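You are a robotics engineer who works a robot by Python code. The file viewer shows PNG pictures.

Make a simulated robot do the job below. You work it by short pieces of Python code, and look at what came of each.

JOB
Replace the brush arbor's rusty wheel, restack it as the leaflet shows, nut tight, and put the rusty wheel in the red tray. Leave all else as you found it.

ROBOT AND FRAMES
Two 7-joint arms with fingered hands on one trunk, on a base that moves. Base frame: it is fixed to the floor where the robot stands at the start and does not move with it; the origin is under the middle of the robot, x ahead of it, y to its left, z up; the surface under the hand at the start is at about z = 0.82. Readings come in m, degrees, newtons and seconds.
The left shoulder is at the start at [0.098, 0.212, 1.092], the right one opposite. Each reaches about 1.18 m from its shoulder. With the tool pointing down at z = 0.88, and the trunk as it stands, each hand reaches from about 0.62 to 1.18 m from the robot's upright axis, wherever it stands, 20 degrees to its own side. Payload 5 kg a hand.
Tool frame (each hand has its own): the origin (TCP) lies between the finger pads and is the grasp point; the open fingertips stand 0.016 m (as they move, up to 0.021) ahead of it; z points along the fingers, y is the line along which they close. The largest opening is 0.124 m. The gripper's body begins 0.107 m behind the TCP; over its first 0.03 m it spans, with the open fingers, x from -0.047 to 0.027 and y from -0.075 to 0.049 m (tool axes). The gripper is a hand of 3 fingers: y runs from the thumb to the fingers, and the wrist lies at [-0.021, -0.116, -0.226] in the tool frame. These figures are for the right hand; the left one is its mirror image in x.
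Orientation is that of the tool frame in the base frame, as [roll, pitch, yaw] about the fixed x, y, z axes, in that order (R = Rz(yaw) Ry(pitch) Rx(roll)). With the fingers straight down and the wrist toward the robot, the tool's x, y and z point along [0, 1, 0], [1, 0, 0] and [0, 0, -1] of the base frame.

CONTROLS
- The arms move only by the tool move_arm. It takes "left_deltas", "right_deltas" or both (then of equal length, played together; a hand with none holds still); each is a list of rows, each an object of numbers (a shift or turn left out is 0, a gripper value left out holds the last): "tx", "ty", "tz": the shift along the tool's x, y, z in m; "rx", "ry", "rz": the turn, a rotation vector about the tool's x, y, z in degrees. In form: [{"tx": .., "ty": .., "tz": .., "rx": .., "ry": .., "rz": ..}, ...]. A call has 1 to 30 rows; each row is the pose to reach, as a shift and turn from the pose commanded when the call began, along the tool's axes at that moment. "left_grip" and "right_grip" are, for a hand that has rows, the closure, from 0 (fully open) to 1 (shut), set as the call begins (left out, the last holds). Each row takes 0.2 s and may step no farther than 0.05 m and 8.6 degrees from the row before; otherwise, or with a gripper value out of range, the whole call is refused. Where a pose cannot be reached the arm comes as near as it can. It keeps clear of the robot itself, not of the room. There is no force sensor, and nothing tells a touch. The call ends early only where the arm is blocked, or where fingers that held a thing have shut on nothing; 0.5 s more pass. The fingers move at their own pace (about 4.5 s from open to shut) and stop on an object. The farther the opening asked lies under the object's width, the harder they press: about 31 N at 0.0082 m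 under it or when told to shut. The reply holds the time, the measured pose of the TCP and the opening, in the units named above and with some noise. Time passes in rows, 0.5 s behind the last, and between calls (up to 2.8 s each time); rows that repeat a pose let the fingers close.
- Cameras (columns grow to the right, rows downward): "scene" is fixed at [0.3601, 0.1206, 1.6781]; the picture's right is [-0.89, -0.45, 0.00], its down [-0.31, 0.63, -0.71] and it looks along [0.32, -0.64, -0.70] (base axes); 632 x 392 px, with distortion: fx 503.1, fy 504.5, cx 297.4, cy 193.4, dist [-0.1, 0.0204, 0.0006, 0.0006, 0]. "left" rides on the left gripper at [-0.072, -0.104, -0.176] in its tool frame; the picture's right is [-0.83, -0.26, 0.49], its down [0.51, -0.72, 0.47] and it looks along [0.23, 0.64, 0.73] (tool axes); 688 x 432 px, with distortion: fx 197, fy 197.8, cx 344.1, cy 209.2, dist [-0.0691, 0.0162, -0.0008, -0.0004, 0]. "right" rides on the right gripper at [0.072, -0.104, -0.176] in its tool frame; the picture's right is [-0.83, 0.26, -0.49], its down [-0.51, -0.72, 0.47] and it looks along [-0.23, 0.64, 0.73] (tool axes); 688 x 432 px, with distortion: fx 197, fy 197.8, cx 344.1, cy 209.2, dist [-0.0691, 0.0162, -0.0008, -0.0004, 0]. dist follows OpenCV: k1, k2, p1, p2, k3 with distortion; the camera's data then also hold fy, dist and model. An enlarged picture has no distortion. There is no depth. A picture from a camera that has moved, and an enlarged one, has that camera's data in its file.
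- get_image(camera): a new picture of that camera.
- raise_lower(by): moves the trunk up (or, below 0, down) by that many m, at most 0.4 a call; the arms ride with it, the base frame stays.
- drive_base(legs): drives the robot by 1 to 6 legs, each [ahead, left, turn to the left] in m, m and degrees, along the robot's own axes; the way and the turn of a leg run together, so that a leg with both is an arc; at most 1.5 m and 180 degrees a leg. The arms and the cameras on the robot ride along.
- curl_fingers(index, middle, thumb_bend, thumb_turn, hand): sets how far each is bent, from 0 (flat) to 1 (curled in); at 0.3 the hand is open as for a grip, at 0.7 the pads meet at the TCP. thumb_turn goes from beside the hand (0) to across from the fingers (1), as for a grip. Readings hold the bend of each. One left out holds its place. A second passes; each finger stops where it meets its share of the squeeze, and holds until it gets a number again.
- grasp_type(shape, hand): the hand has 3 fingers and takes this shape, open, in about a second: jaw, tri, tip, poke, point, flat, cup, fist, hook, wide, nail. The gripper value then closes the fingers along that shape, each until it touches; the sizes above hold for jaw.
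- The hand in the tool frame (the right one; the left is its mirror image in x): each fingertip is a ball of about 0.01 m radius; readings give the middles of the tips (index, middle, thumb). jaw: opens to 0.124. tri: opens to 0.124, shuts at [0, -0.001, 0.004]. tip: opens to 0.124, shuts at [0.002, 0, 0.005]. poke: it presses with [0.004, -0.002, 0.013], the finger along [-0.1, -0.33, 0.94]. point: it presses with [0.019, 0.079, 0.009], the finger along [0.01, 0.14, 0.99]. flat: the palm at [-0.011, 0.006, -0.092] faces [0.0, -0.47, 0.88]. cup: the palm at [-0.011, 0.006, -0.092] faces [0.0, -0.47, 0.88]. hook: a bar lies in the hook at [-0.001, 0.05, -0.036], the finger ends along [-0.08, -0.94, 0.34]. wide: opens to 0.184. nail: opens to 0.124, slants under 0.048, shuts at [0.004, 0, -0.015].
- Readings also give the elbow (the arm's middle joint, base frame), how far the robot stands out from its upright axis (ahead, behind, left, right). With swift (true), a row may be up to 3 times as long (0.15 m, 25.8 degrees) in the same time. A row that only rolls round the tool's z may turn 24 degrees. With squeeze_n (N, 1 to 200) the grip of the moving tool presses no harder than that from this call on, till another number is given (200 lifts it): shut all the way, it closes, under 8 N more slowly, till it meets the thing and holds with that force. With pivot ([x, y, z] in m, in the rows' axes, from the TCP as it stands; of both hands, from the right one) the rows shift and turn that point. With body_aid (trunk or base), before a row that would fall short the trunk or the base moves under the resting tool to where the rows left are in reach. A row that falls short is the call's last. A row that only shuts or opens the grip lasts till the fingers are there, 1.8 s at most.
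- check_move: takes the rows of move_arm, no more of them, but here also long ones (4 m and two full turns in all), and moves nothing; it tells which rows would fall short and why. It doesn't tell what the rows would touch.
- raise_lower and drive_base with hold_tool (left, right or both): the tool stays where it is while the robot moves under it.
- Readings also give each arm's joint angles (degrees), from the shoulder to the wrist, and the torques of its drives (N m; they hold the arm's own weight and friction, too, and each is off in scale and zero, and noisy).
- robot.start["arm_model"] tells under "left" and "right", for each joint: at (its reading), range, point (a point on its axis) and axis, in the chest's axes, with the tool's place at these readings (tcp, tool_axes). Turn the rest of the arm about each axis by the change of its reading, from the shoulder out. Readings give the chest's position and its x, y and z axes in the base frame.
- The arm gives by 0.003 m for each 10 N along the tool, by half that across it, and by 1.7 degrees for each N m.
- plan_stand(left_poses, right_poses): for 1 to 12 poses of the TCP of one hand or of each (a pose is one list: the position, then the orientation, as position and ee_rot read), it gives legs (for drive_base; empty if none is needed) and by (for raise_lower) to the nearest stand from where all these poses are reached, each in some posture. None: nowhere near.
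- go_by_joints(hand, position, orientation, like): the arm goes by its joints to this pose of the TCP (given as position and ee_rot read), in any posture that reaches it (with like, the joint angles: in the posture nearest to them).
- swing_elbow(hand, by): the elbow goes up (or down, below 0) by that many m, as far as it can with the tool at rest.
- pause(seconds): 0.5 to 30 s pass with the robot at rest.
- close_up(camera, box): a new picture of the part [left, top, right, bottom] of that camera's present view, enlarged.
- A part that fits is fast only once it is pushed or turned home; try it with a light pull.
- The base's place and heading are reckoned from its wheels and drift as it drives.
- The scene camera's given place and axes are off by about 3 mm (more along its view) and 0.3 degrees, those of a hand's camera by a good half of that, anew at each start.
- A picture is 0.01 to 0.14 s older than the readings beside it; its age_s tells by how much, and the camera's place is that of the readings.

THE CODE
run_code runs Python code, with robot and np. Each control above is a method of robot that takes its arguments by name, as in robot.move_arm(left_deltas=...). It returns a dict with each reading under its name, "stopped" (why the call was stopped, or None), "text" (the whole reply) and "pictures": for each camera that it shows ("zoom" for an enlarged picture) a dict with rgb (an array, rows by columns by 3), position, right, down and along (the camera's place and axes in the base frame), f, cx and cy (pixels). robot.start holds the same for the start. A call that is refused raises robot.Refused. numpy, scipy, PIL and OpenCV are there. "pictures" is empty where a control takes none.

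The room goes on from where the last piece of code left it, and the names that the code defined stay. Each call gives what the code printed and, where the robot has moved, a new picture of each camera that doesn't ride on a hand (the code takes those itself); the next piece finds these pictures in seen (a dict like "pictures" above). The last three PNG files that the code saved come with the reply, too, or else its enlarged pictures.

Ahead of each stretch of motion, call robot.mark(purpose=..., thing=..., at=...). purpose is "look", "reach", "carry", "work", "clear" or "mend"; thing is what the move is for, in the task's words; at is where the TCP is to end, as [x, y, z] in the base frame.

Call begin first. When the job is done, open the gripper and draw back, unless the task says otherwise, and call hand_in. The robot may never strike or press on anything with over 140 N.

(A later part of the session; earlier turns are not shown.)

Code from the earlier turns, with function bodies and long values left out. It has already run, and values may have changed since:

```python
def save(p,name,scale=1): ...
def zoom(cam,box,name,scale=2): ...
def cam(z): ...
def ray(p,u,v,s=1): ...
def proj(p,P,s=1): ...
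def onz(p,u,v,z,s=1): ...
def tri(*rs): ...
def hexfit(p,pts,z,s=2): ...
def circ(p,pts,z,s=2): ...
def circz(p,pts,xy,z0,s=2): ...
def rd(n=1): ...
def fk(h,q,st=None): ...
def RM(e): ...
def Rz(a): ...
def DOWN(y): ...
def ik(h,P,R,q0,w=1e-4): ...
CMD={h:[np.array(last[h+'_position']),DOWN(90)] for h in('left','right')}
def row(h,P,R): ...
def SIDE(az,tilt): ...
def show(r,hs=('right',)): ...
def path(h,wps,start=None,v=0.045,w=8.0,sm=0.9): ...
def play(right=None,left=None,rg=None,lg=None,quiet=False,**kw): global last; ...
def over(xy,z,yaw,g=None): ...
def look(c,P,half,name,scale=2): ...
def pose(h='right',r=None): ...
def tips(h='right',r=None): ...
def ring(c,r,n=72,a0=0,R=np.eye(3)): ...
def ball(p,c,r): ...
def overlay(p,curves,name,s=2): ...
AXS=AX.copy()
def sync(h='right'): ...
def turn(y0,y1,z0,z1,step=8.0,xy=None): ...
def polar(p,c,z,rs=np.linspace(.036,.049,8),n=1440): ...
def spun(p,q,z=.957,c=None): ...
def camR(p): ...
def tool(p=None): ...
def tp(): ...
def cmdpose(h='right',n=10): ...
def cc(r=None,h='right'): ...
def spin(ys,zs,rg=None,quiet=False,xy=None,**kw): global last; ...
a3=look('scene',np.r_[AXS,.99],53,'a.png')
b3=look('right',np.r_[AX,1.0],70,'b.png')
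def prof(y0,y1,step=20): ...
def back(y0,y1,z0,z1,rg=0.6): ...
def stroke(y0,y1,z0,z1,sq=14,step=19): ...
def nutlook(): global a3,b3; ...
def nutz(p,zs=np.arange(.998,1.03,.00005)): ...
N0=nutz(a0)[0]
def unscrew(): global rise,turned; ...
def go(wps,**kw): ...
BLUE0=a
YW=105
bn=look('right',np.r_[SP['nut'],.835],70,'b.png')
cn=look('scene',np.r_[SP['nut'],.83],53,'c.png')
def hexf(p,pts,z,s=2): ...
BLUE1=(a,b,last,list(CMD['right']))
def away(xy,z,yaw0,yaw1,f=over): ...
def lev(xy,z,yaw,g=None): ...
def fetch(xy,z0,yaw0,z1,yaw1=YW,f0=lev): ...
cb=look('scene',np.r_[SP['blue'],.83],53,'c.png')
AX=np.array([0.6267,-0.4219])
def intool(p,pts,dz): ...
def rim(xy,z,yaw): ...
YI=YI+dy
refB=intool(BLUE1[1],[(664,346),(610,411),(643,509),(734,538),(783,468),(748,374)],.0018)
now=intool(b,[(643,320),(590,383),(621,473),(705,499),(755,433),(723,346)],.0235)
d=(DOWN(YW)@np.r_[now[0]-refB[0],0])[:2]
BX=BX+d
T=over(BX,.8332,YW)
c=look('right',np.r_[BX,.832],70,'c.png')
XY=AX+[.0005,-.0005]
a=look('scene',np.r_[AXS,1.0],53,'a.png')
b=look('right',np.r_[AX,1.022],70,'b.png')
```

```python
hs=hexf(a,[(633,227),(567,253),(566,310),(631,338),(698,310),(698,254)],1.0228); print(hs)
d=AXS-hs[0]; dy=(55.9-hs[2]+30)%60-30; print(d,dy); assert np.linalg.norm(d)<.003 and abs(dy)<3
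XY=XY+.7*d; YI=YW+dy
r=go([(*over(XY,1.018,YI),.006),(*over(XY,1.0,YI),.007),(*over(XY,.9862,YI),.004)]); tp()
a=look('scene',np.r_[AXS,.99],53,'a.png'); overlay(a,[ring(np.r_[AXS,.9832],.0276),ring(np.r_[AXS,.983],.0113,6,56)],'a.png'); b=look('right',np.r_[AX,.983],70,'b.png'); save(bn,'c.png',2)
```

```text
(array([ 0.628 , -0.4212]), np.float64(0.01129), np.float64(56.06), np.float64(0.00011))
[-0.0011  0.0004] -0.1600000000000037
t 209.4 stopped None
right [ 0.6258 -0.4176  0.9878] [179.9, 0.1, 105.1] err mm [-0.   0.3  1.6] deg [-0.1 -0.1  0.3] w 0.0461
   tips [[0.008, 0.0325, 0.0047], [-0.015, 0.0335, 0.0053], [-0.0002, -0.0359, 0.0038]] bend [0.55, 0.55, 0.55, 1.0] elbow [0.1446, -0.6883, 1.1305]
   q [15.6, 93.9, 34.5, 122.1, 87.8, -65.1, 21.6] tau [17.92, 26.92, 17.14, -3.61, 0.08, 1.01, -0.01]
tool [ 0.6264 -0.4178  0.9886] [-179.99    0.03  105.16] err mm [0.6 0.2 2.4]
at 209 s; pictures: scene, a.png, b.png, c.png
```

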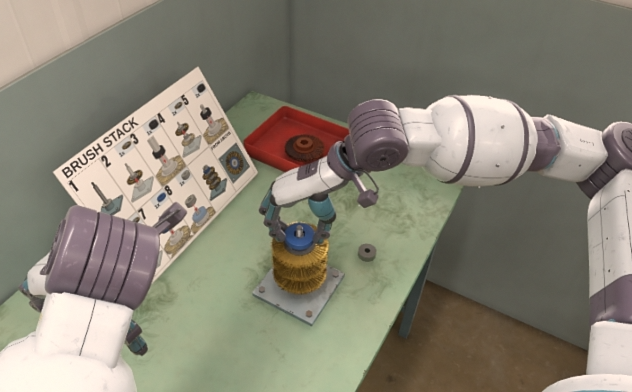

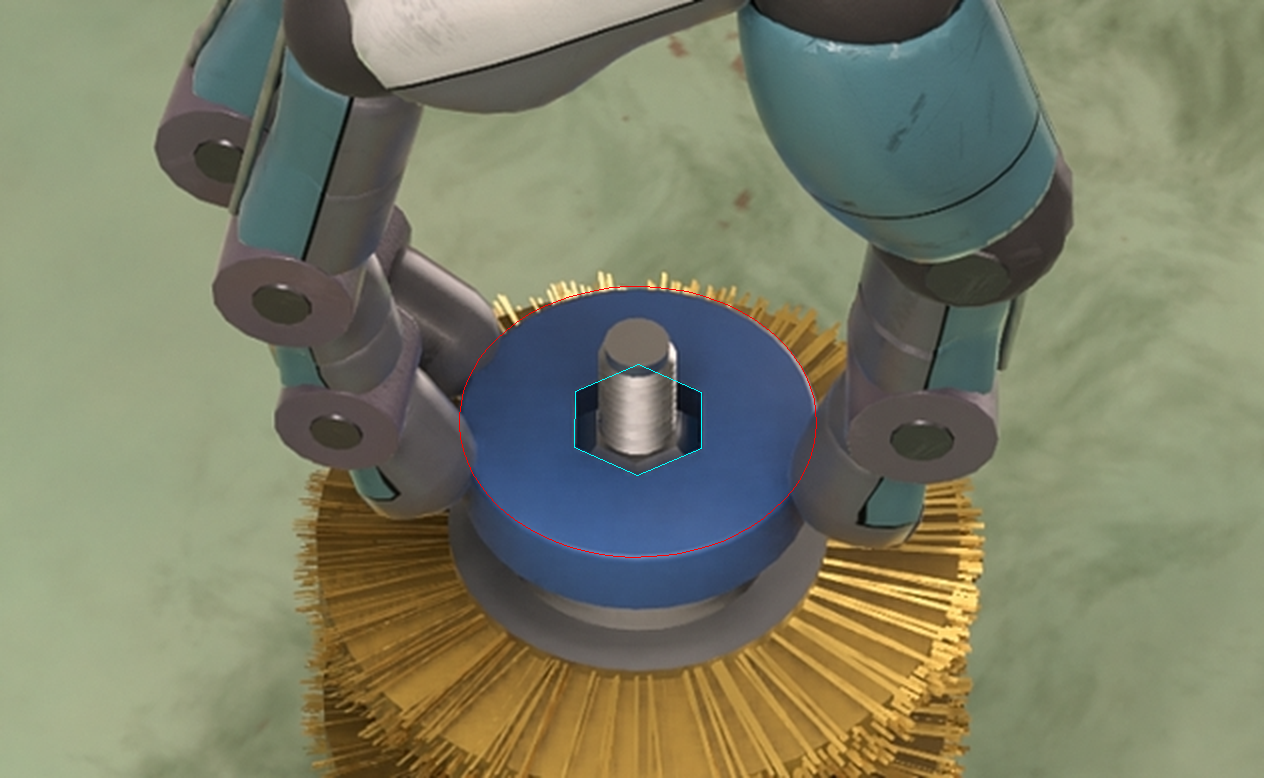

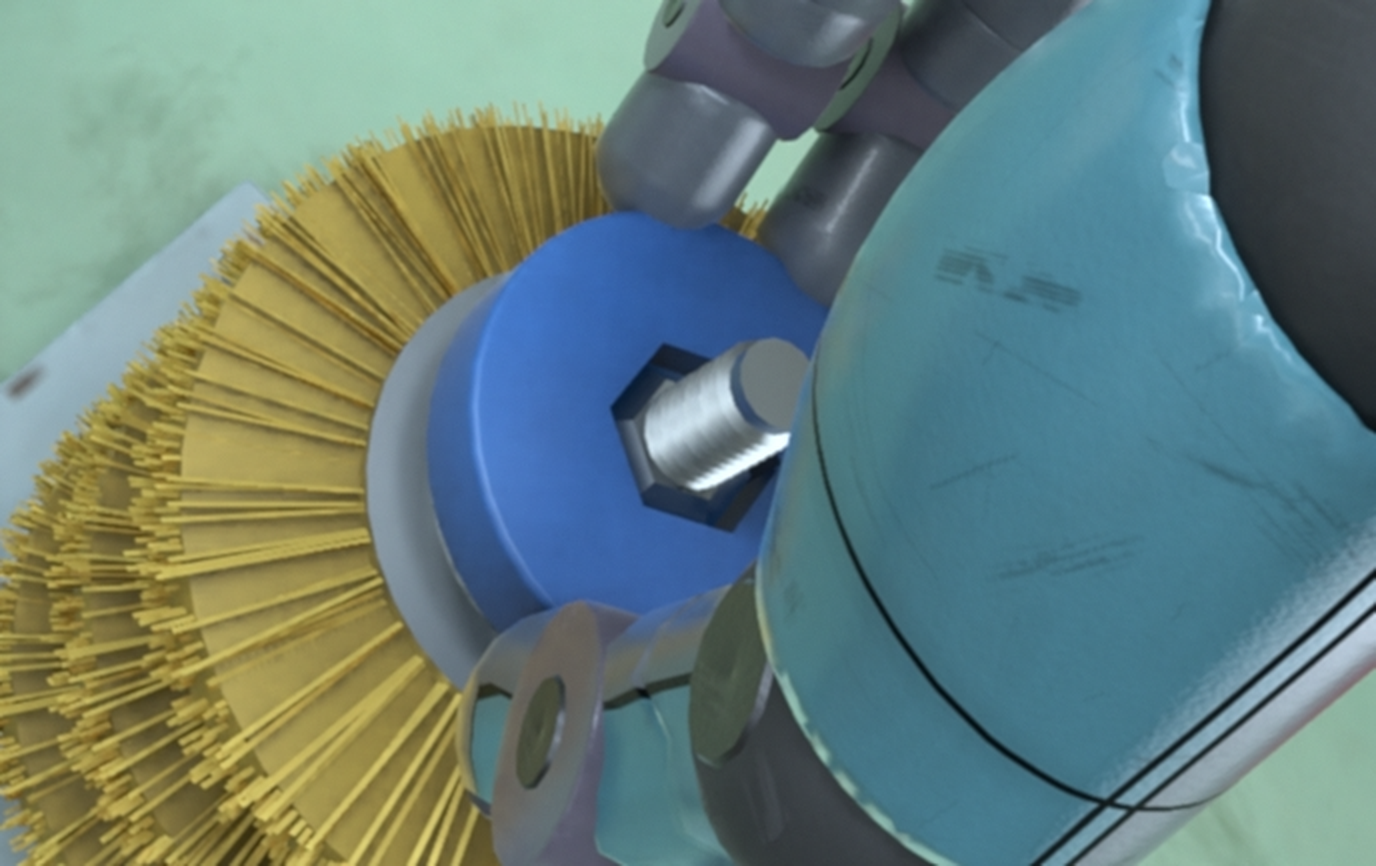

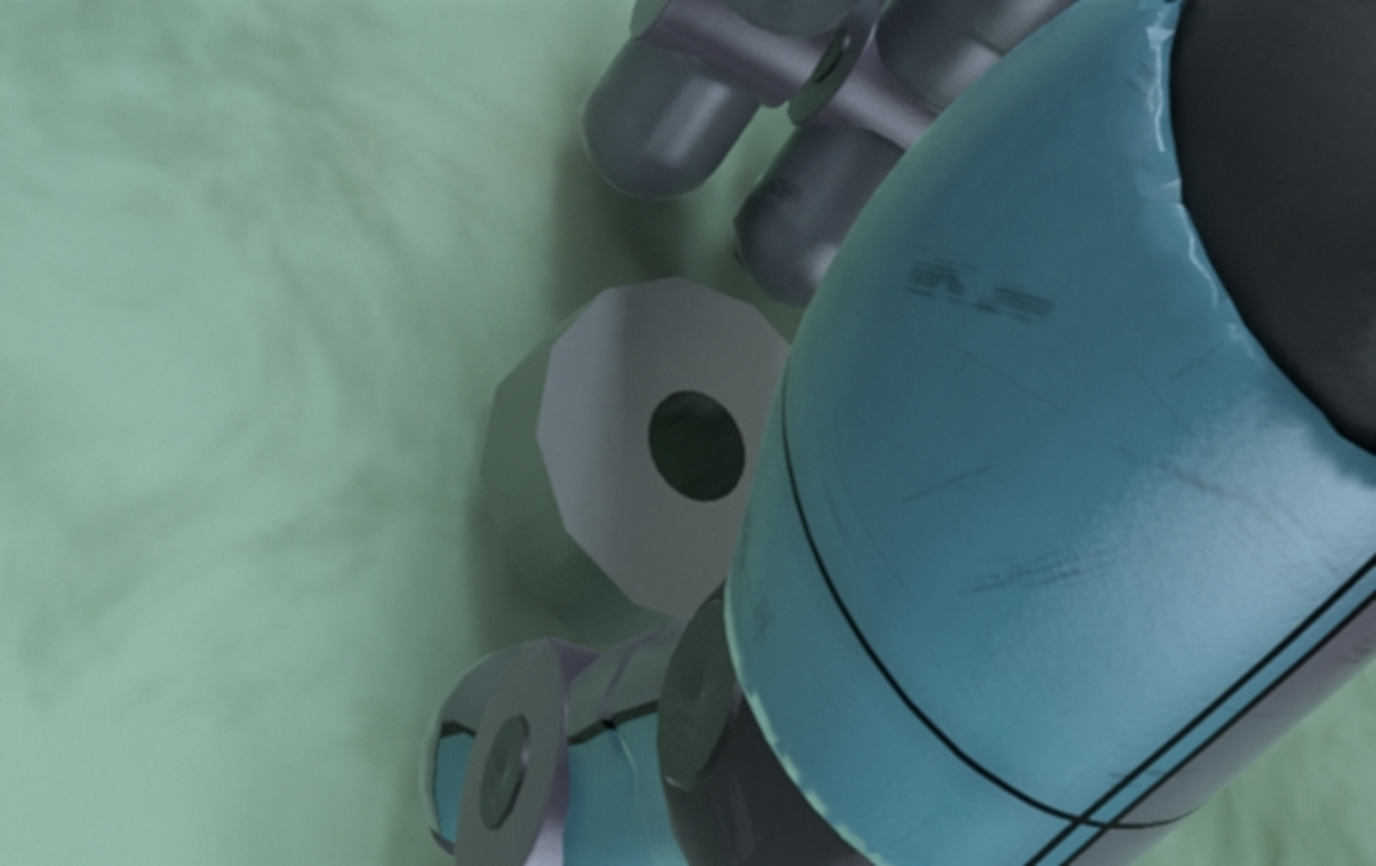

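```python
o,d_=ray(cn,633,350,2); print(tri((o-[.0023,.0023,0],d_),ray(bn,697,446,2)))
for z in(.834,.836,.838): print(z,circ(bn,[(754,305),(680,276),(605,289),(552,346),(537,437),(565,529),(629,597)],z),onz(cn,633,350,z,2))
t_,R_=tool(bn); P=onz(bn,697,446,.8375,2); print('in tool',R_.T@(P-t_))
NX=P[:2]+(DOWN(155)@np.array([-.0008,.0012,0]))[:2]; print(NX)
robot.mark(purpose='clear',thing='blue washer',at=[float(x) for x in CMD['right'][0]])
r=play(right=[tuple(CMD['right'])]+path('right',[(*over(XY,1.008,YI),.015)]),rg=0.46,quiet=True)
G=np.array([-0.0045,0,0]); T=over(NX,.837,155)
robot.mark(purpose='reach',thing='nut',at=[float(x) for x in T[0]])
r=go([(*over(AX,1.028,YW),.022),(*over(AX+[-.035,-.05],1.037,115),.03),(*over(NX+[.005,.01],.97,135),.04),(*over(NX,.89,155),.035),(*over(NX,.85,155),.022),(*T,.008)],rg=0.58); tp()
c=look('right',np.r_[NX,.837],70,'c.png')
r=play(right=[T,T,T],rg=1.0,squeeze_n=14); tp(); print(cc())
bg=look('right',np.r_[NX,.837],70,'b.png')
robot.mark(purpose='carry',thing='nut',at=[float(x) for x in over(AX,1.009,245)[0]])
r=go([(*over(NX,.85,155),.005)]); tp(); print(cc())
a=look('scene',np.r_[AXS,.99],53,'a.png'); b=look('right',np.r_[NX,.85],70,'b.png')
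```

```text
(array([ 0.5288, -0.5586,  0.838 ]), [0.0002, 0.0002])
0.834 (array([ 0.5312, -0.557 ,  0.0206]), np.float64(0.00016180940624674345)) [ 0.5321 -0.5597  0.834 ]
0.836 (array([ 0.5299, -0.5577,  0.0203]), np.float64(0.00016000551106002195)) [ 0.5317 -0.5581  0.836 ]
0.838 (array([ 0.5286, -0.5584,  0.0201]), np.float64(0.00015820161586726708)) [ 0.5312 -0.5565  0.838 ]
in tool [-0.0059 -0.003  -0.0005]
[ 0.5301 -0.5577]
t 214.7 stopped None
right [ 0.5274 -0.5559  0.8376] [179.9, 0.1, 155.0] err mm [ 1.4 -0.1  0.6] deg [ 0.  -0.1  0. ] w 0.0519
   tips [[0.0082, 0.0358, 0.0049], [-0.015, 0.0356, 0.0053], [-0.0008, -0.0369, 0.0031]] bend [0.53, 0.53, 0.53, 1.0] elbow [0.0726, -0.6642, 0.9355]
   q [15.3, 69.0, 35.3, 106.7, 106.0, -87.8, -56.5] tau [14.1, 32.66, 17.76, 3.94, 1.34, 0.57, 0.1]
tool [ 0.5266 -0.5563  0.8378] [179.98   0.22 154.98] err mm [ 0.6 -0.5  0.8]
t 216.9 stopped None
right [ 0.5273 -0.5559  0.8378] [179.9, 0.1, 155.0] err mm [ 1.3 -0.1  0.8] deg [ 0.  -0.1  0. ] w 0.0295
   tips [[0.0093, 0.0222, 0.0044], [-0.0159, 0.0241, 0.0045], [-0.0004, -0.0265, 0.0028]] bend [0.62, 0.61, 0.6, 1.0] elbow [0.0726, -0.6642, 0.9355]
   q [15.3, 69.0, 35.3, 106.7, 106.0, -87.8, -56.4] tau [14.16, 32.12, 17.88, 3.0, 1.25, 0.71, 0.04]
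tool [ 0.5266 -0.5564  0.8381] [179.97   0.22 154.97] err mm [ 0.5 -0.6  1.1]
(array([-0.0051, -0.0003]), np.float64(0.026656427071302814))
t 218.2 stopped None
right [ 0.5265 -0.5563  0.8509] [-180.0, 0.1, 155.0] err mm [ 0.5 -0.5  0.9] deg [-0.  -0.1 -0. ] w 0.0292
   tips [[0.0093, 0.0222, 0.0044], [-0.0146, 0.0237, 0.005], [-0.0004, -0.0265, 0.0028]] bend [0.62, 0.61, 0.6, 1.0] elbow [0.075, -0.6681, 0.9422]
   q [15.7, 69.5, 36.2, 106.7, 106.6, -88.7, -55.7] tau [14.03, 31.91, 18.49, 3.54, 1.52, 0.63, 0.14]
tool [ 0.5255 -0.5558  0.8507] [-179.97    0.22  155.04] err mm [-0.5 -0.   0.7]
(array([-0.0041, -0.0004]), np.float64(0.02632055525323545))
at 218 s; pictures: scene, c.png, a.png, b.png
```

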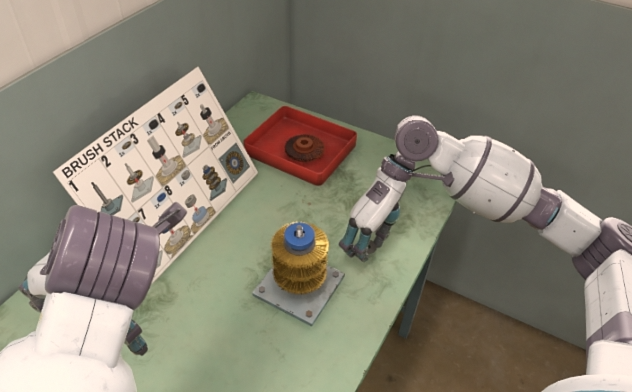

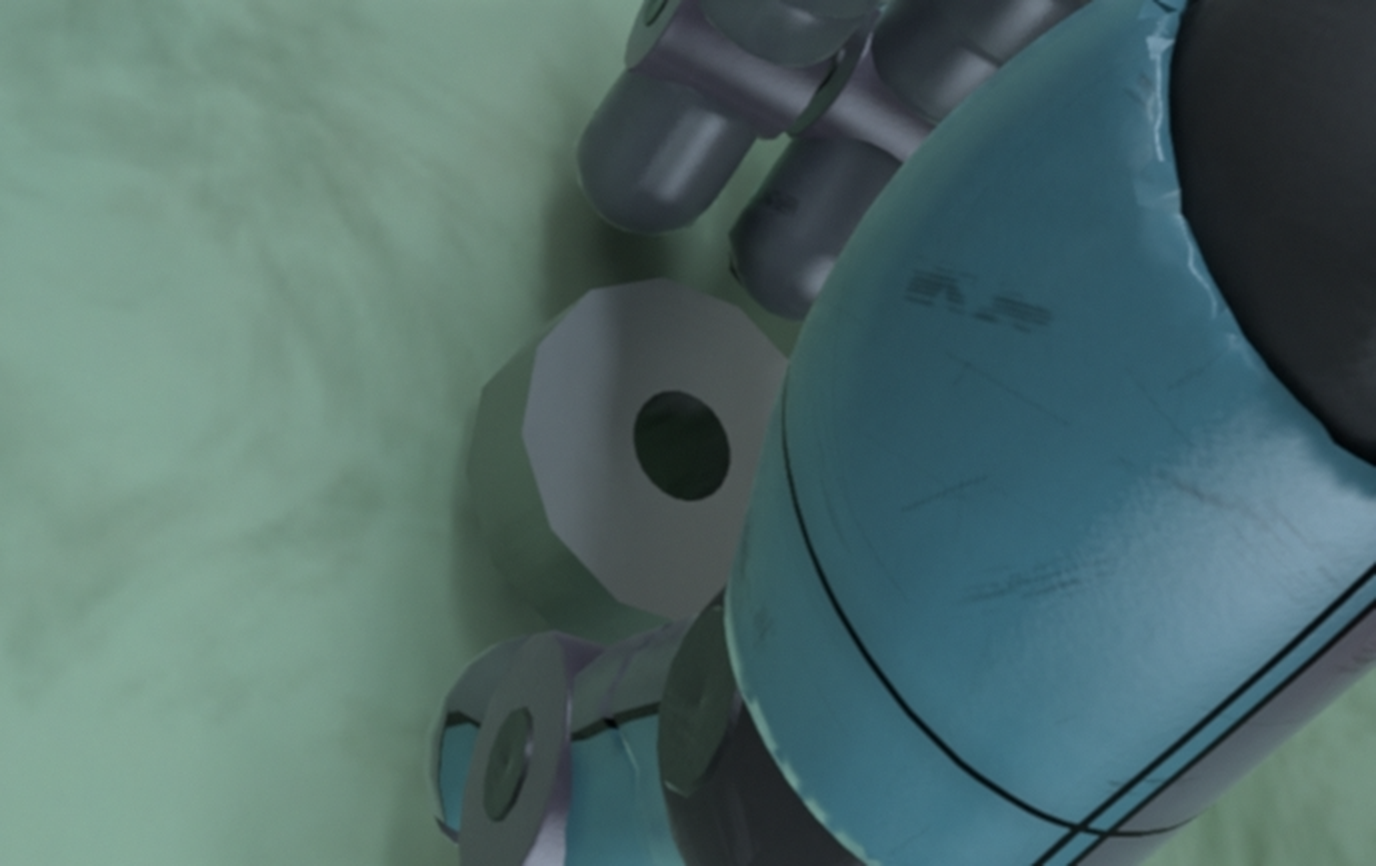

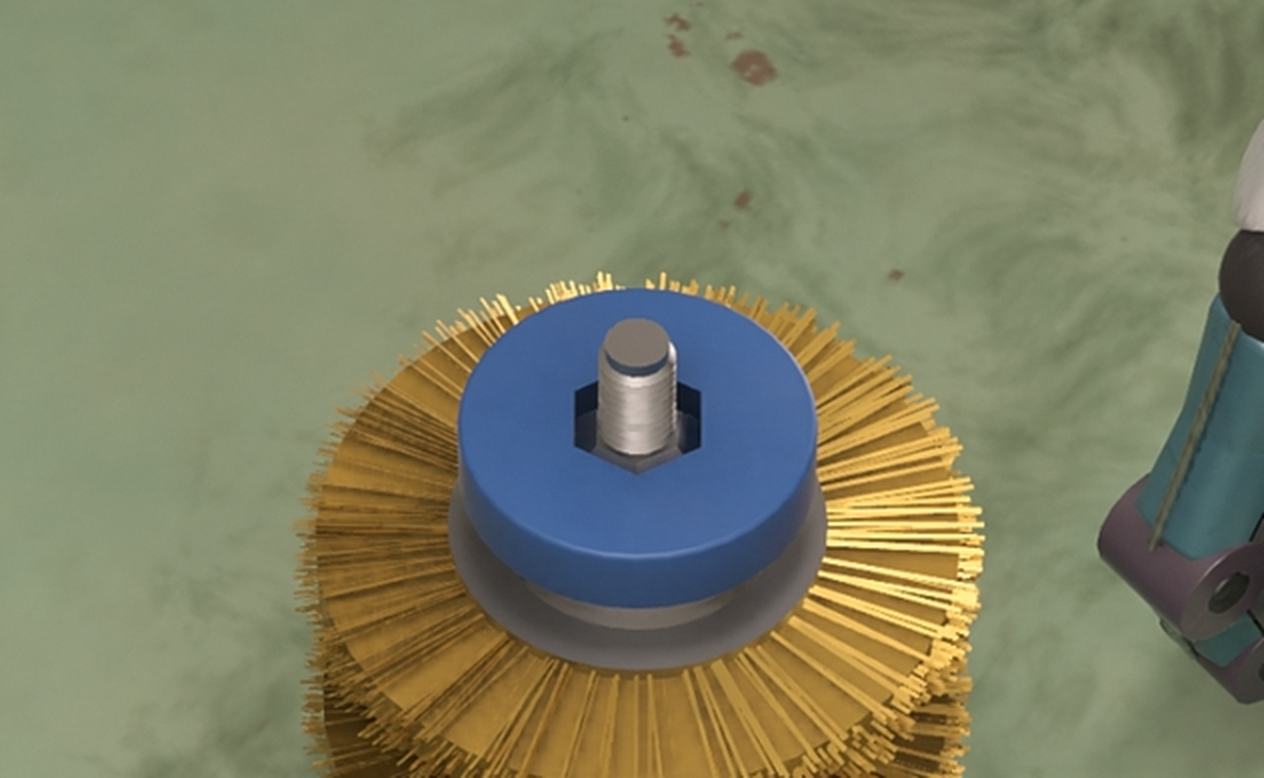

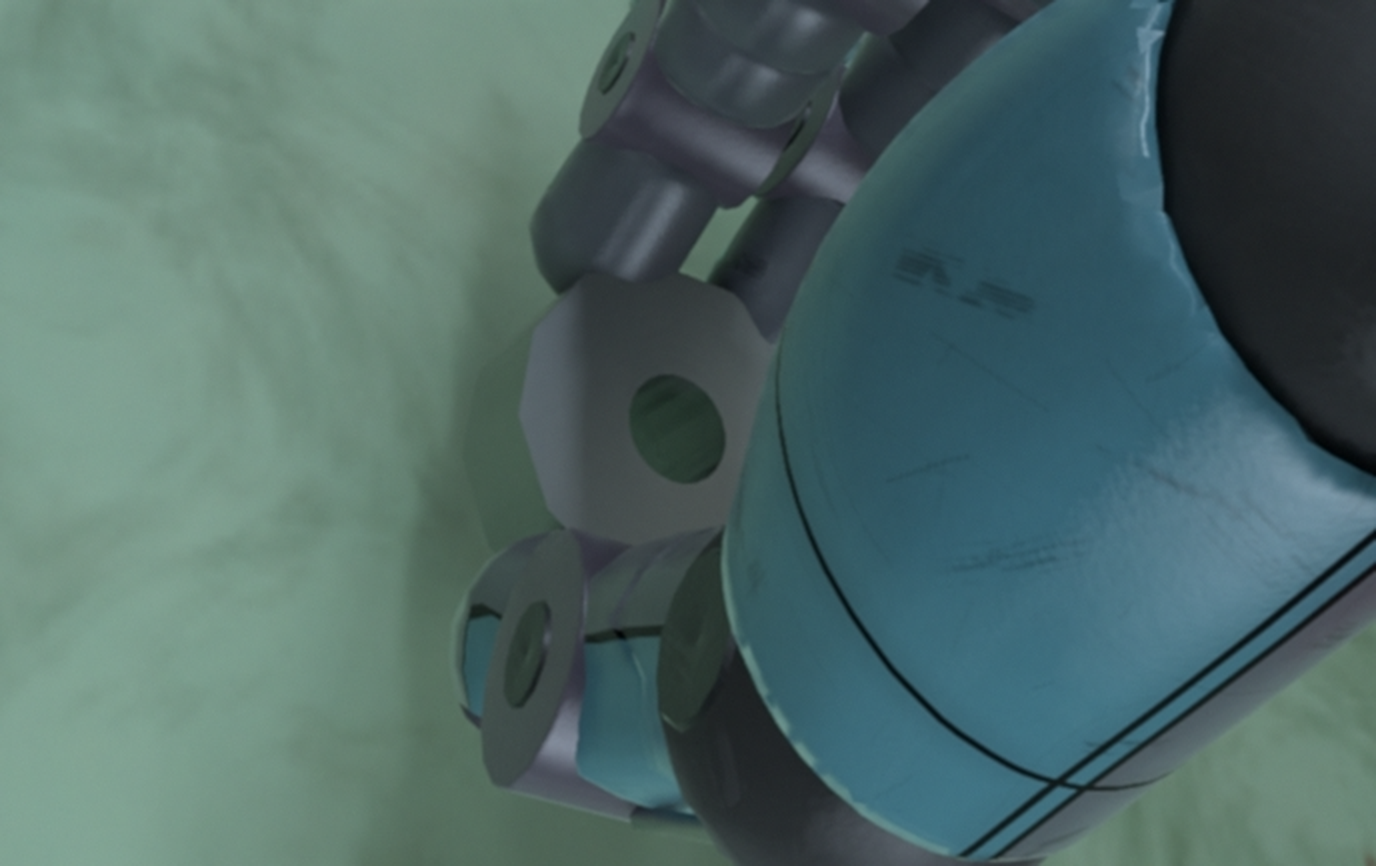

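```python
AX=np.array([0.6268,-0.4219]); G=np.array([-0.0046,-0.0003,0])
r=go([(*over(NX,.88,158),.018),(*over(NX+[.005,.01],.96,180),.028),(*over([.575,-.495],1.04,215),.03),(*over(AX,1.042,245),.022),(*over(AX,1.024,245),.007)]); tp(); print(cc())
a=look('scene',np.r_[AXS,1.0],53,'a.png'); b=look('right',np.r_[AX,1.02],70,'b.png')
```

```text
t 222.1 stopped None
right [ 0.6252 -0.4269  1.0251] [-179.7, 0.1, -114.9] err mm [ 0.6 -1.   1.1] deg [-0.  -0.3  0.1] w 0.0285
   tips [[0.0093, 0.0222, 0.0044], [-0.0146, 0.0237, 0.005], [0.0003, -0.0265, 0.0043]] bend [0.62, 0.61, 0.6, 1.0] elbow [0.3143, -0.5852, 1.2983]
   q [-5.0, 126.3, 37.7, 89.6, 143.7, -107.1, -131.8] tau [32.87, 18.47, 17.1, -7.78, 1.07, -1.0, 0.14]
tool [ 0.6251 -0.4265  1.0249] [-179.67    0.19 -114.9 ] err mm [ 0.5 -0.6  0.9]
(array([-0.0041, -0.0005]), np.float64(0.026372146975451684))
at 222 s; pictures: scene, a.png, b.png
```

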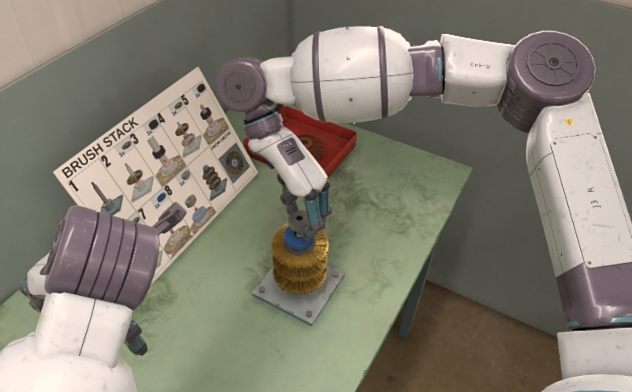

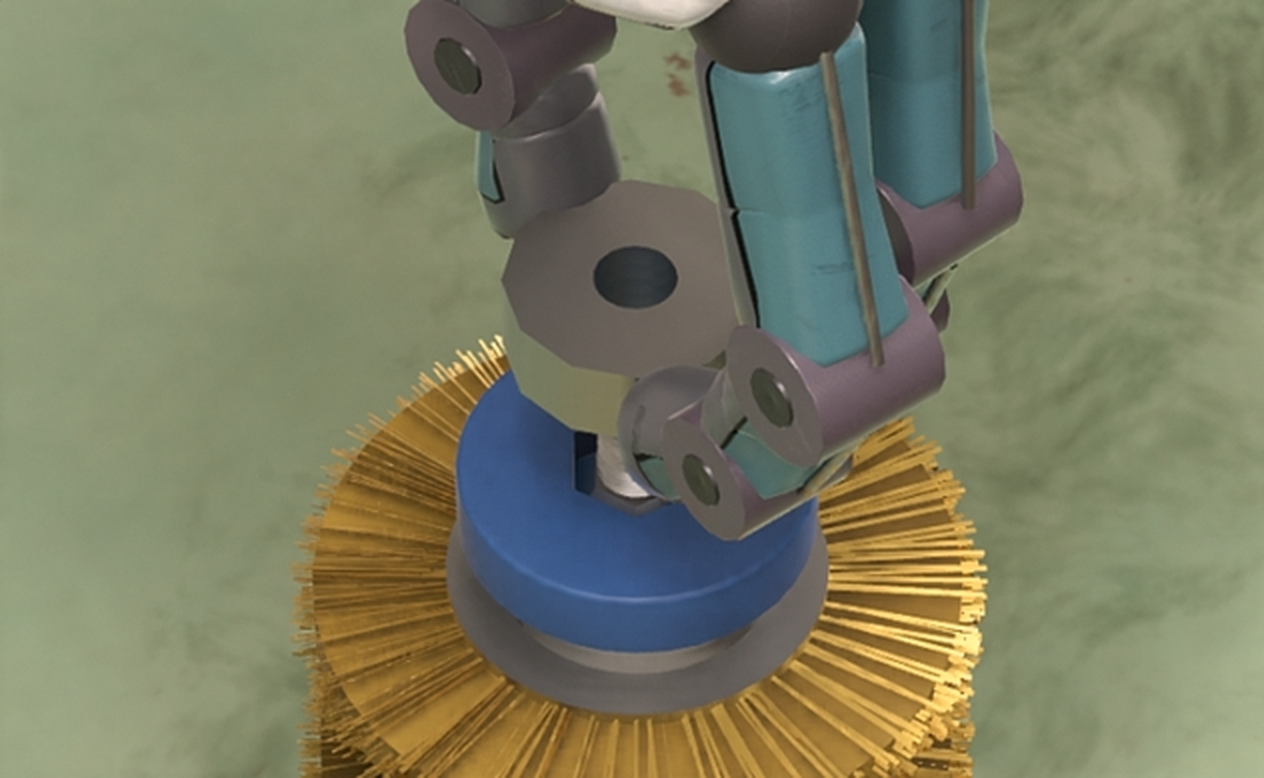

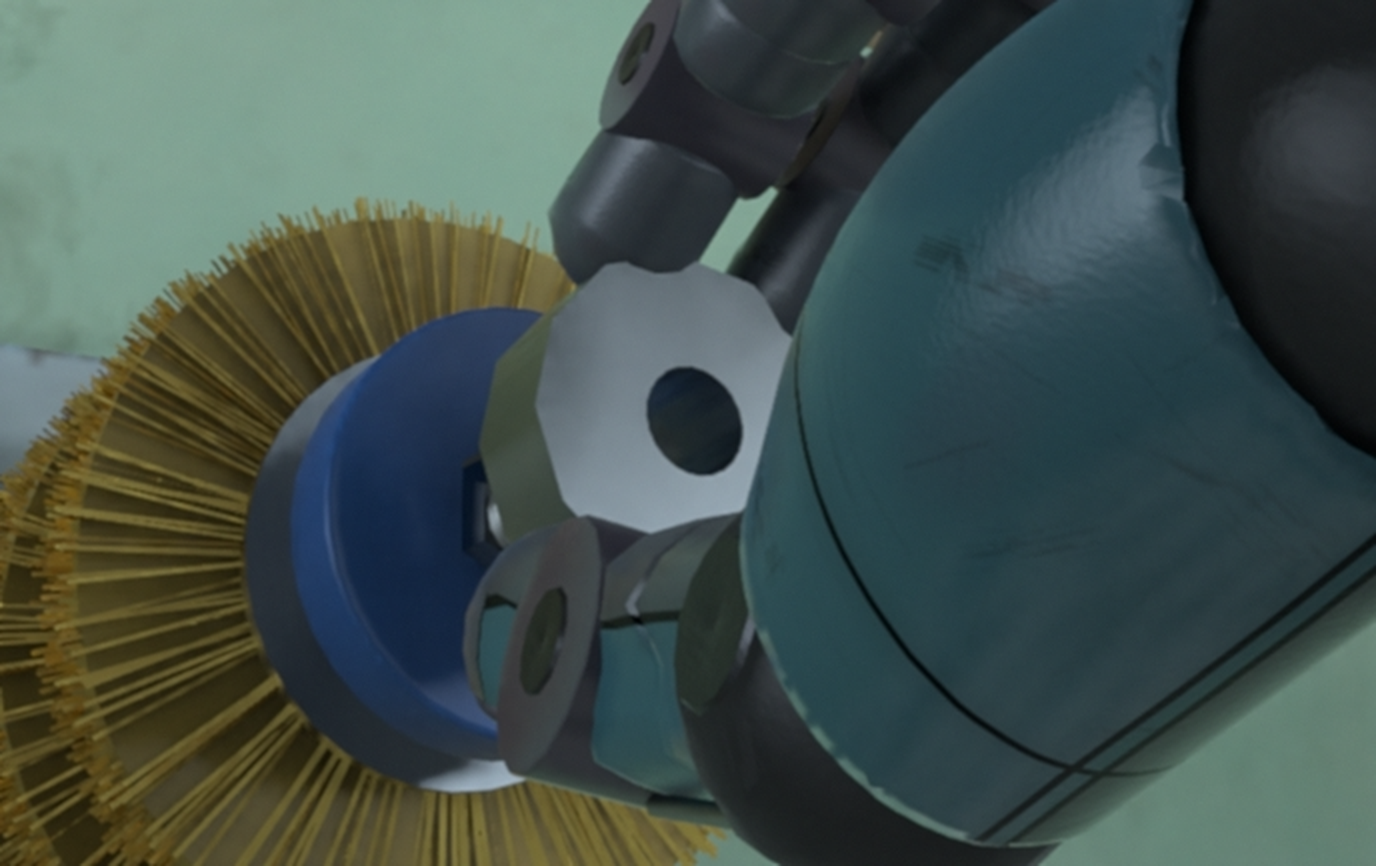

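```python
V=ring(np.r_[AXS,.983],.0113,6,56)[:6]; ds=[]
for uv in((464,465),(463,553)):
    P=onz(b,*uv,.983,2); i=np.linalg.norm(V-P,axis=1).argmin(); ds.append(V[i]-P)
print(ds); o,d_=ray(b,695,421,2); P,res=tri((o+np.mean(ds,0),d_),ray(a,635.5,276.5,2)); print(P,res,(P[:2]-AXS)*1e3)
d=AXS-P[:2]; assert np.linalg.norm(d)<.0025
XY=AX+.8*d; dzn=1.024-P[2]; print(dzn)
r=go([(*over(XY,1.021,245),.003),(*over(XY,1.0068+dzn,245),.003)]); tp()
a=look('scene',np.r_[AXS,.99],53,'a.png'); b=look('right',np.r_[AX,1.0],70,'b.png'); print(nutz(a),nutz(a)[0]-N0)
```

```text
[array([-0.0012,  0.0022,  0.    ]), array([-0.001 ,  0.0023,  0.    ])]
[ 0.6273 -0.421   1.0245] [0.0001, 0.0001] [ 0.4146 -0.2053]
-0.0005011950713746938
t 224.0 stopped None
right [ 0.625  -0.4252  1.0084] [-179.7, 0.1, -114.9] err mm [0.7 0.6 2.1] deg [-0.  -0.3  0.1] w 0.0286
   tips [[0.0089, 0.0209, 0.0038], [-0.0152, 0.0243, 0.0042], [0.0011, -0.0271, 0.0042]] bend [0.63, 0.61, 0.6, 1.0] elbow [0.3181, -0.5858, 1.2927]
   q [-6.1, 125.9, 37.5, 90.5, 143.0, -105.7, -132.0] tau [30.06, 16.68, 14.41, -5.44, 0.84, -0.19, 0.0]
tool [ 0.624  -0.4248  1.0093] [-179.66    0.21 -114.91] err mm [-0.3  1.   3. ]
(1.00865, np.float64(29.0)) 0.007100000000000106
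at 224 s; pictures: scene, a.png, b.png
```

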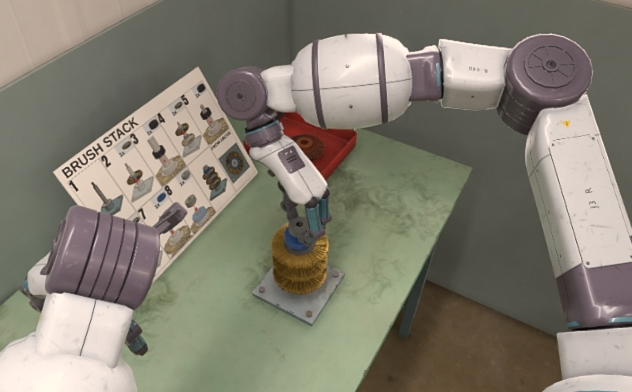

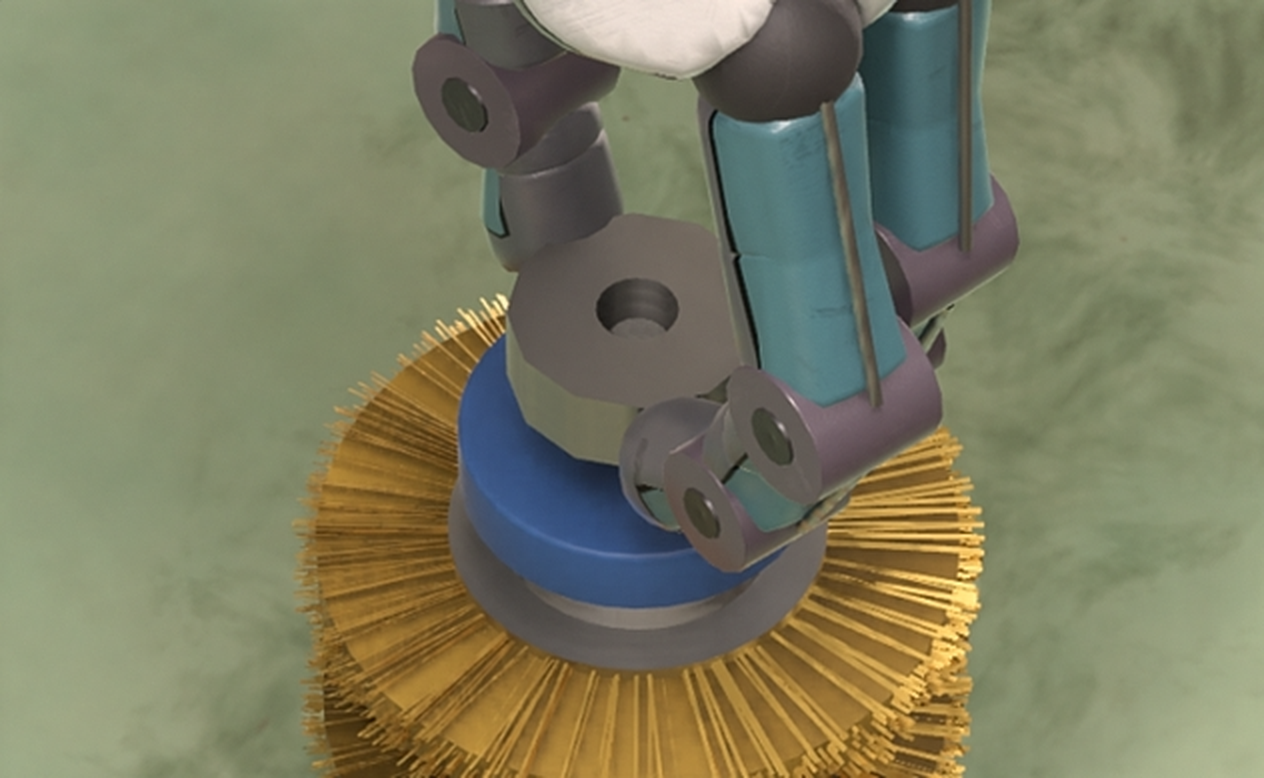

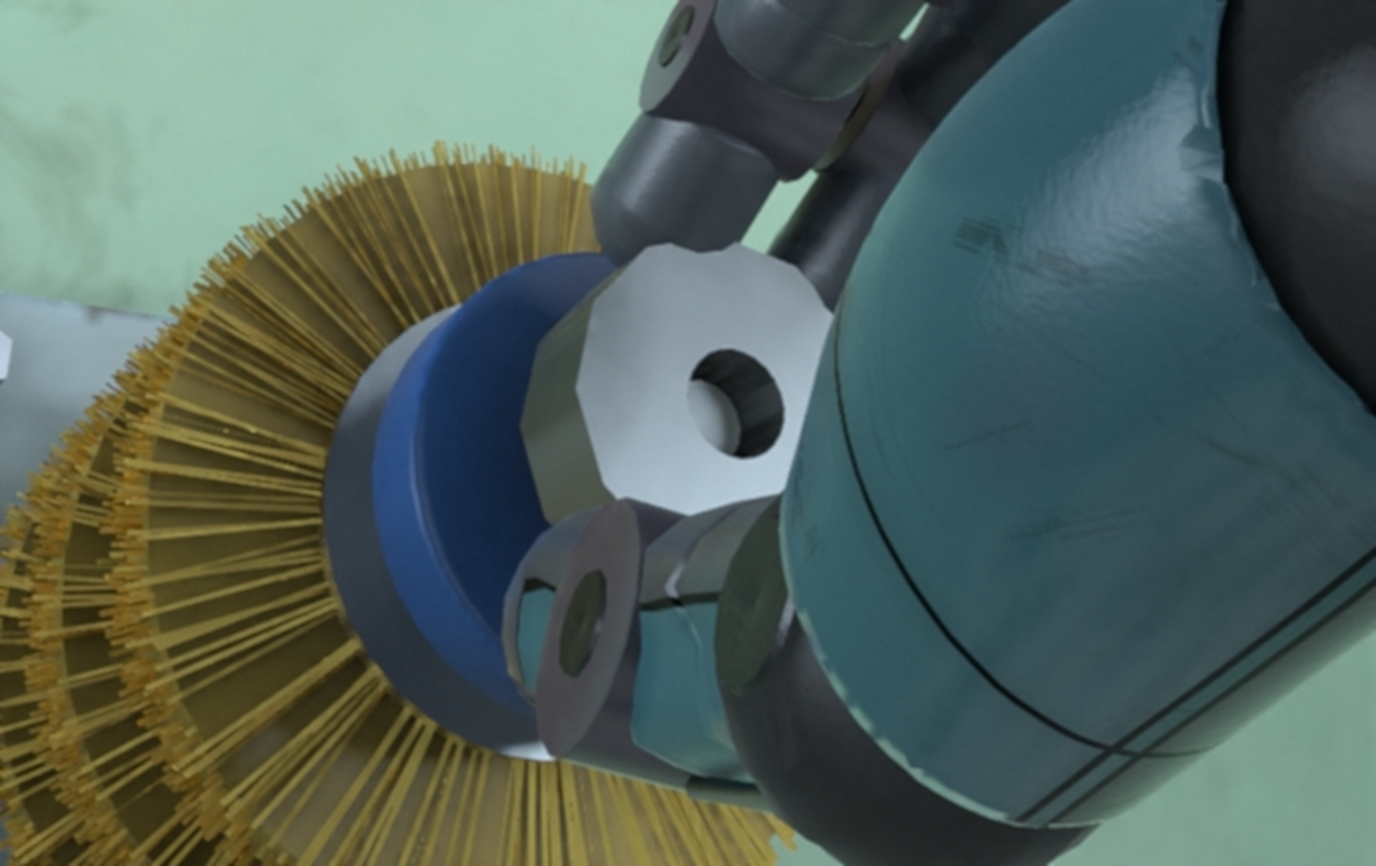

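```python
AX=np.array([0.6265,-0.4217]); G=np.array([-0.0048,-0.0003,0]); rise=.0071
def screw(press=.0005,step=19,y1=5):
    global rise,a3,b3
    z0=CMD['right'][0][2]; drop=.00175*(245-y1)/360; z1=1.0015+rise-drop-press
    robot.mark(purpose='work',thing='nut',at=[float(x) for x in over(AX,z1,y1)[0]])
    ys=prof(245,y1,step); r=spin(ys,[z0]+[(z0+z1)/2]*(len(ys)-2)+[z1],rg=1.0,quiet=True)
    print('end',r['right_ee_rot'],r['right_width'],r['right_fingertips'],r['right_joint torques'],((np.array(r['right_position'])-CMD['right'][0])*1e3).round(1))
    look('right',np.r_[AX,1.0],70,'c.png')
    if r['stopped']: return False
    r=back(y1,245,z1,1.0018+rise-drop)
    a3=look('scene',np.r_[AXS,.99],53,'a.png'); b3=look('right',np.r_[AX,1.0],70,'b.png')
    n=nutz(a3); d=rise-(n[0]-N0); rise=n[0]-N0; print('rise',round(rise*1e3,2),'step',round(d*1e3,2),n,r['right_elbow'],spun(BLUE0,a3))
    return (not r['stopped']) and .0008<d<.0015
print(screw(press=.002,step=15))
```

```text
end [-180.0, 0.0, 5.1] 0.0287 [[0.0077, 0.0221, 0.0046], [-0.0148, 0.0243, 0.005], [0.0007, -0.0256, 0.0028]] [24.78, 16.23, 12.49, -8.57, -0.32, -0.58, 0.03] [0.6 0.1 2.4]
rise 5.95 step 1.15 (1.0075, np.float64(30.4)) [0.322, -0.5951, 1.2774] (np.float64(0.0), np.float64(0.71))
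True
at 232 s; pictures: scene, c.png, a.png, b.png
```

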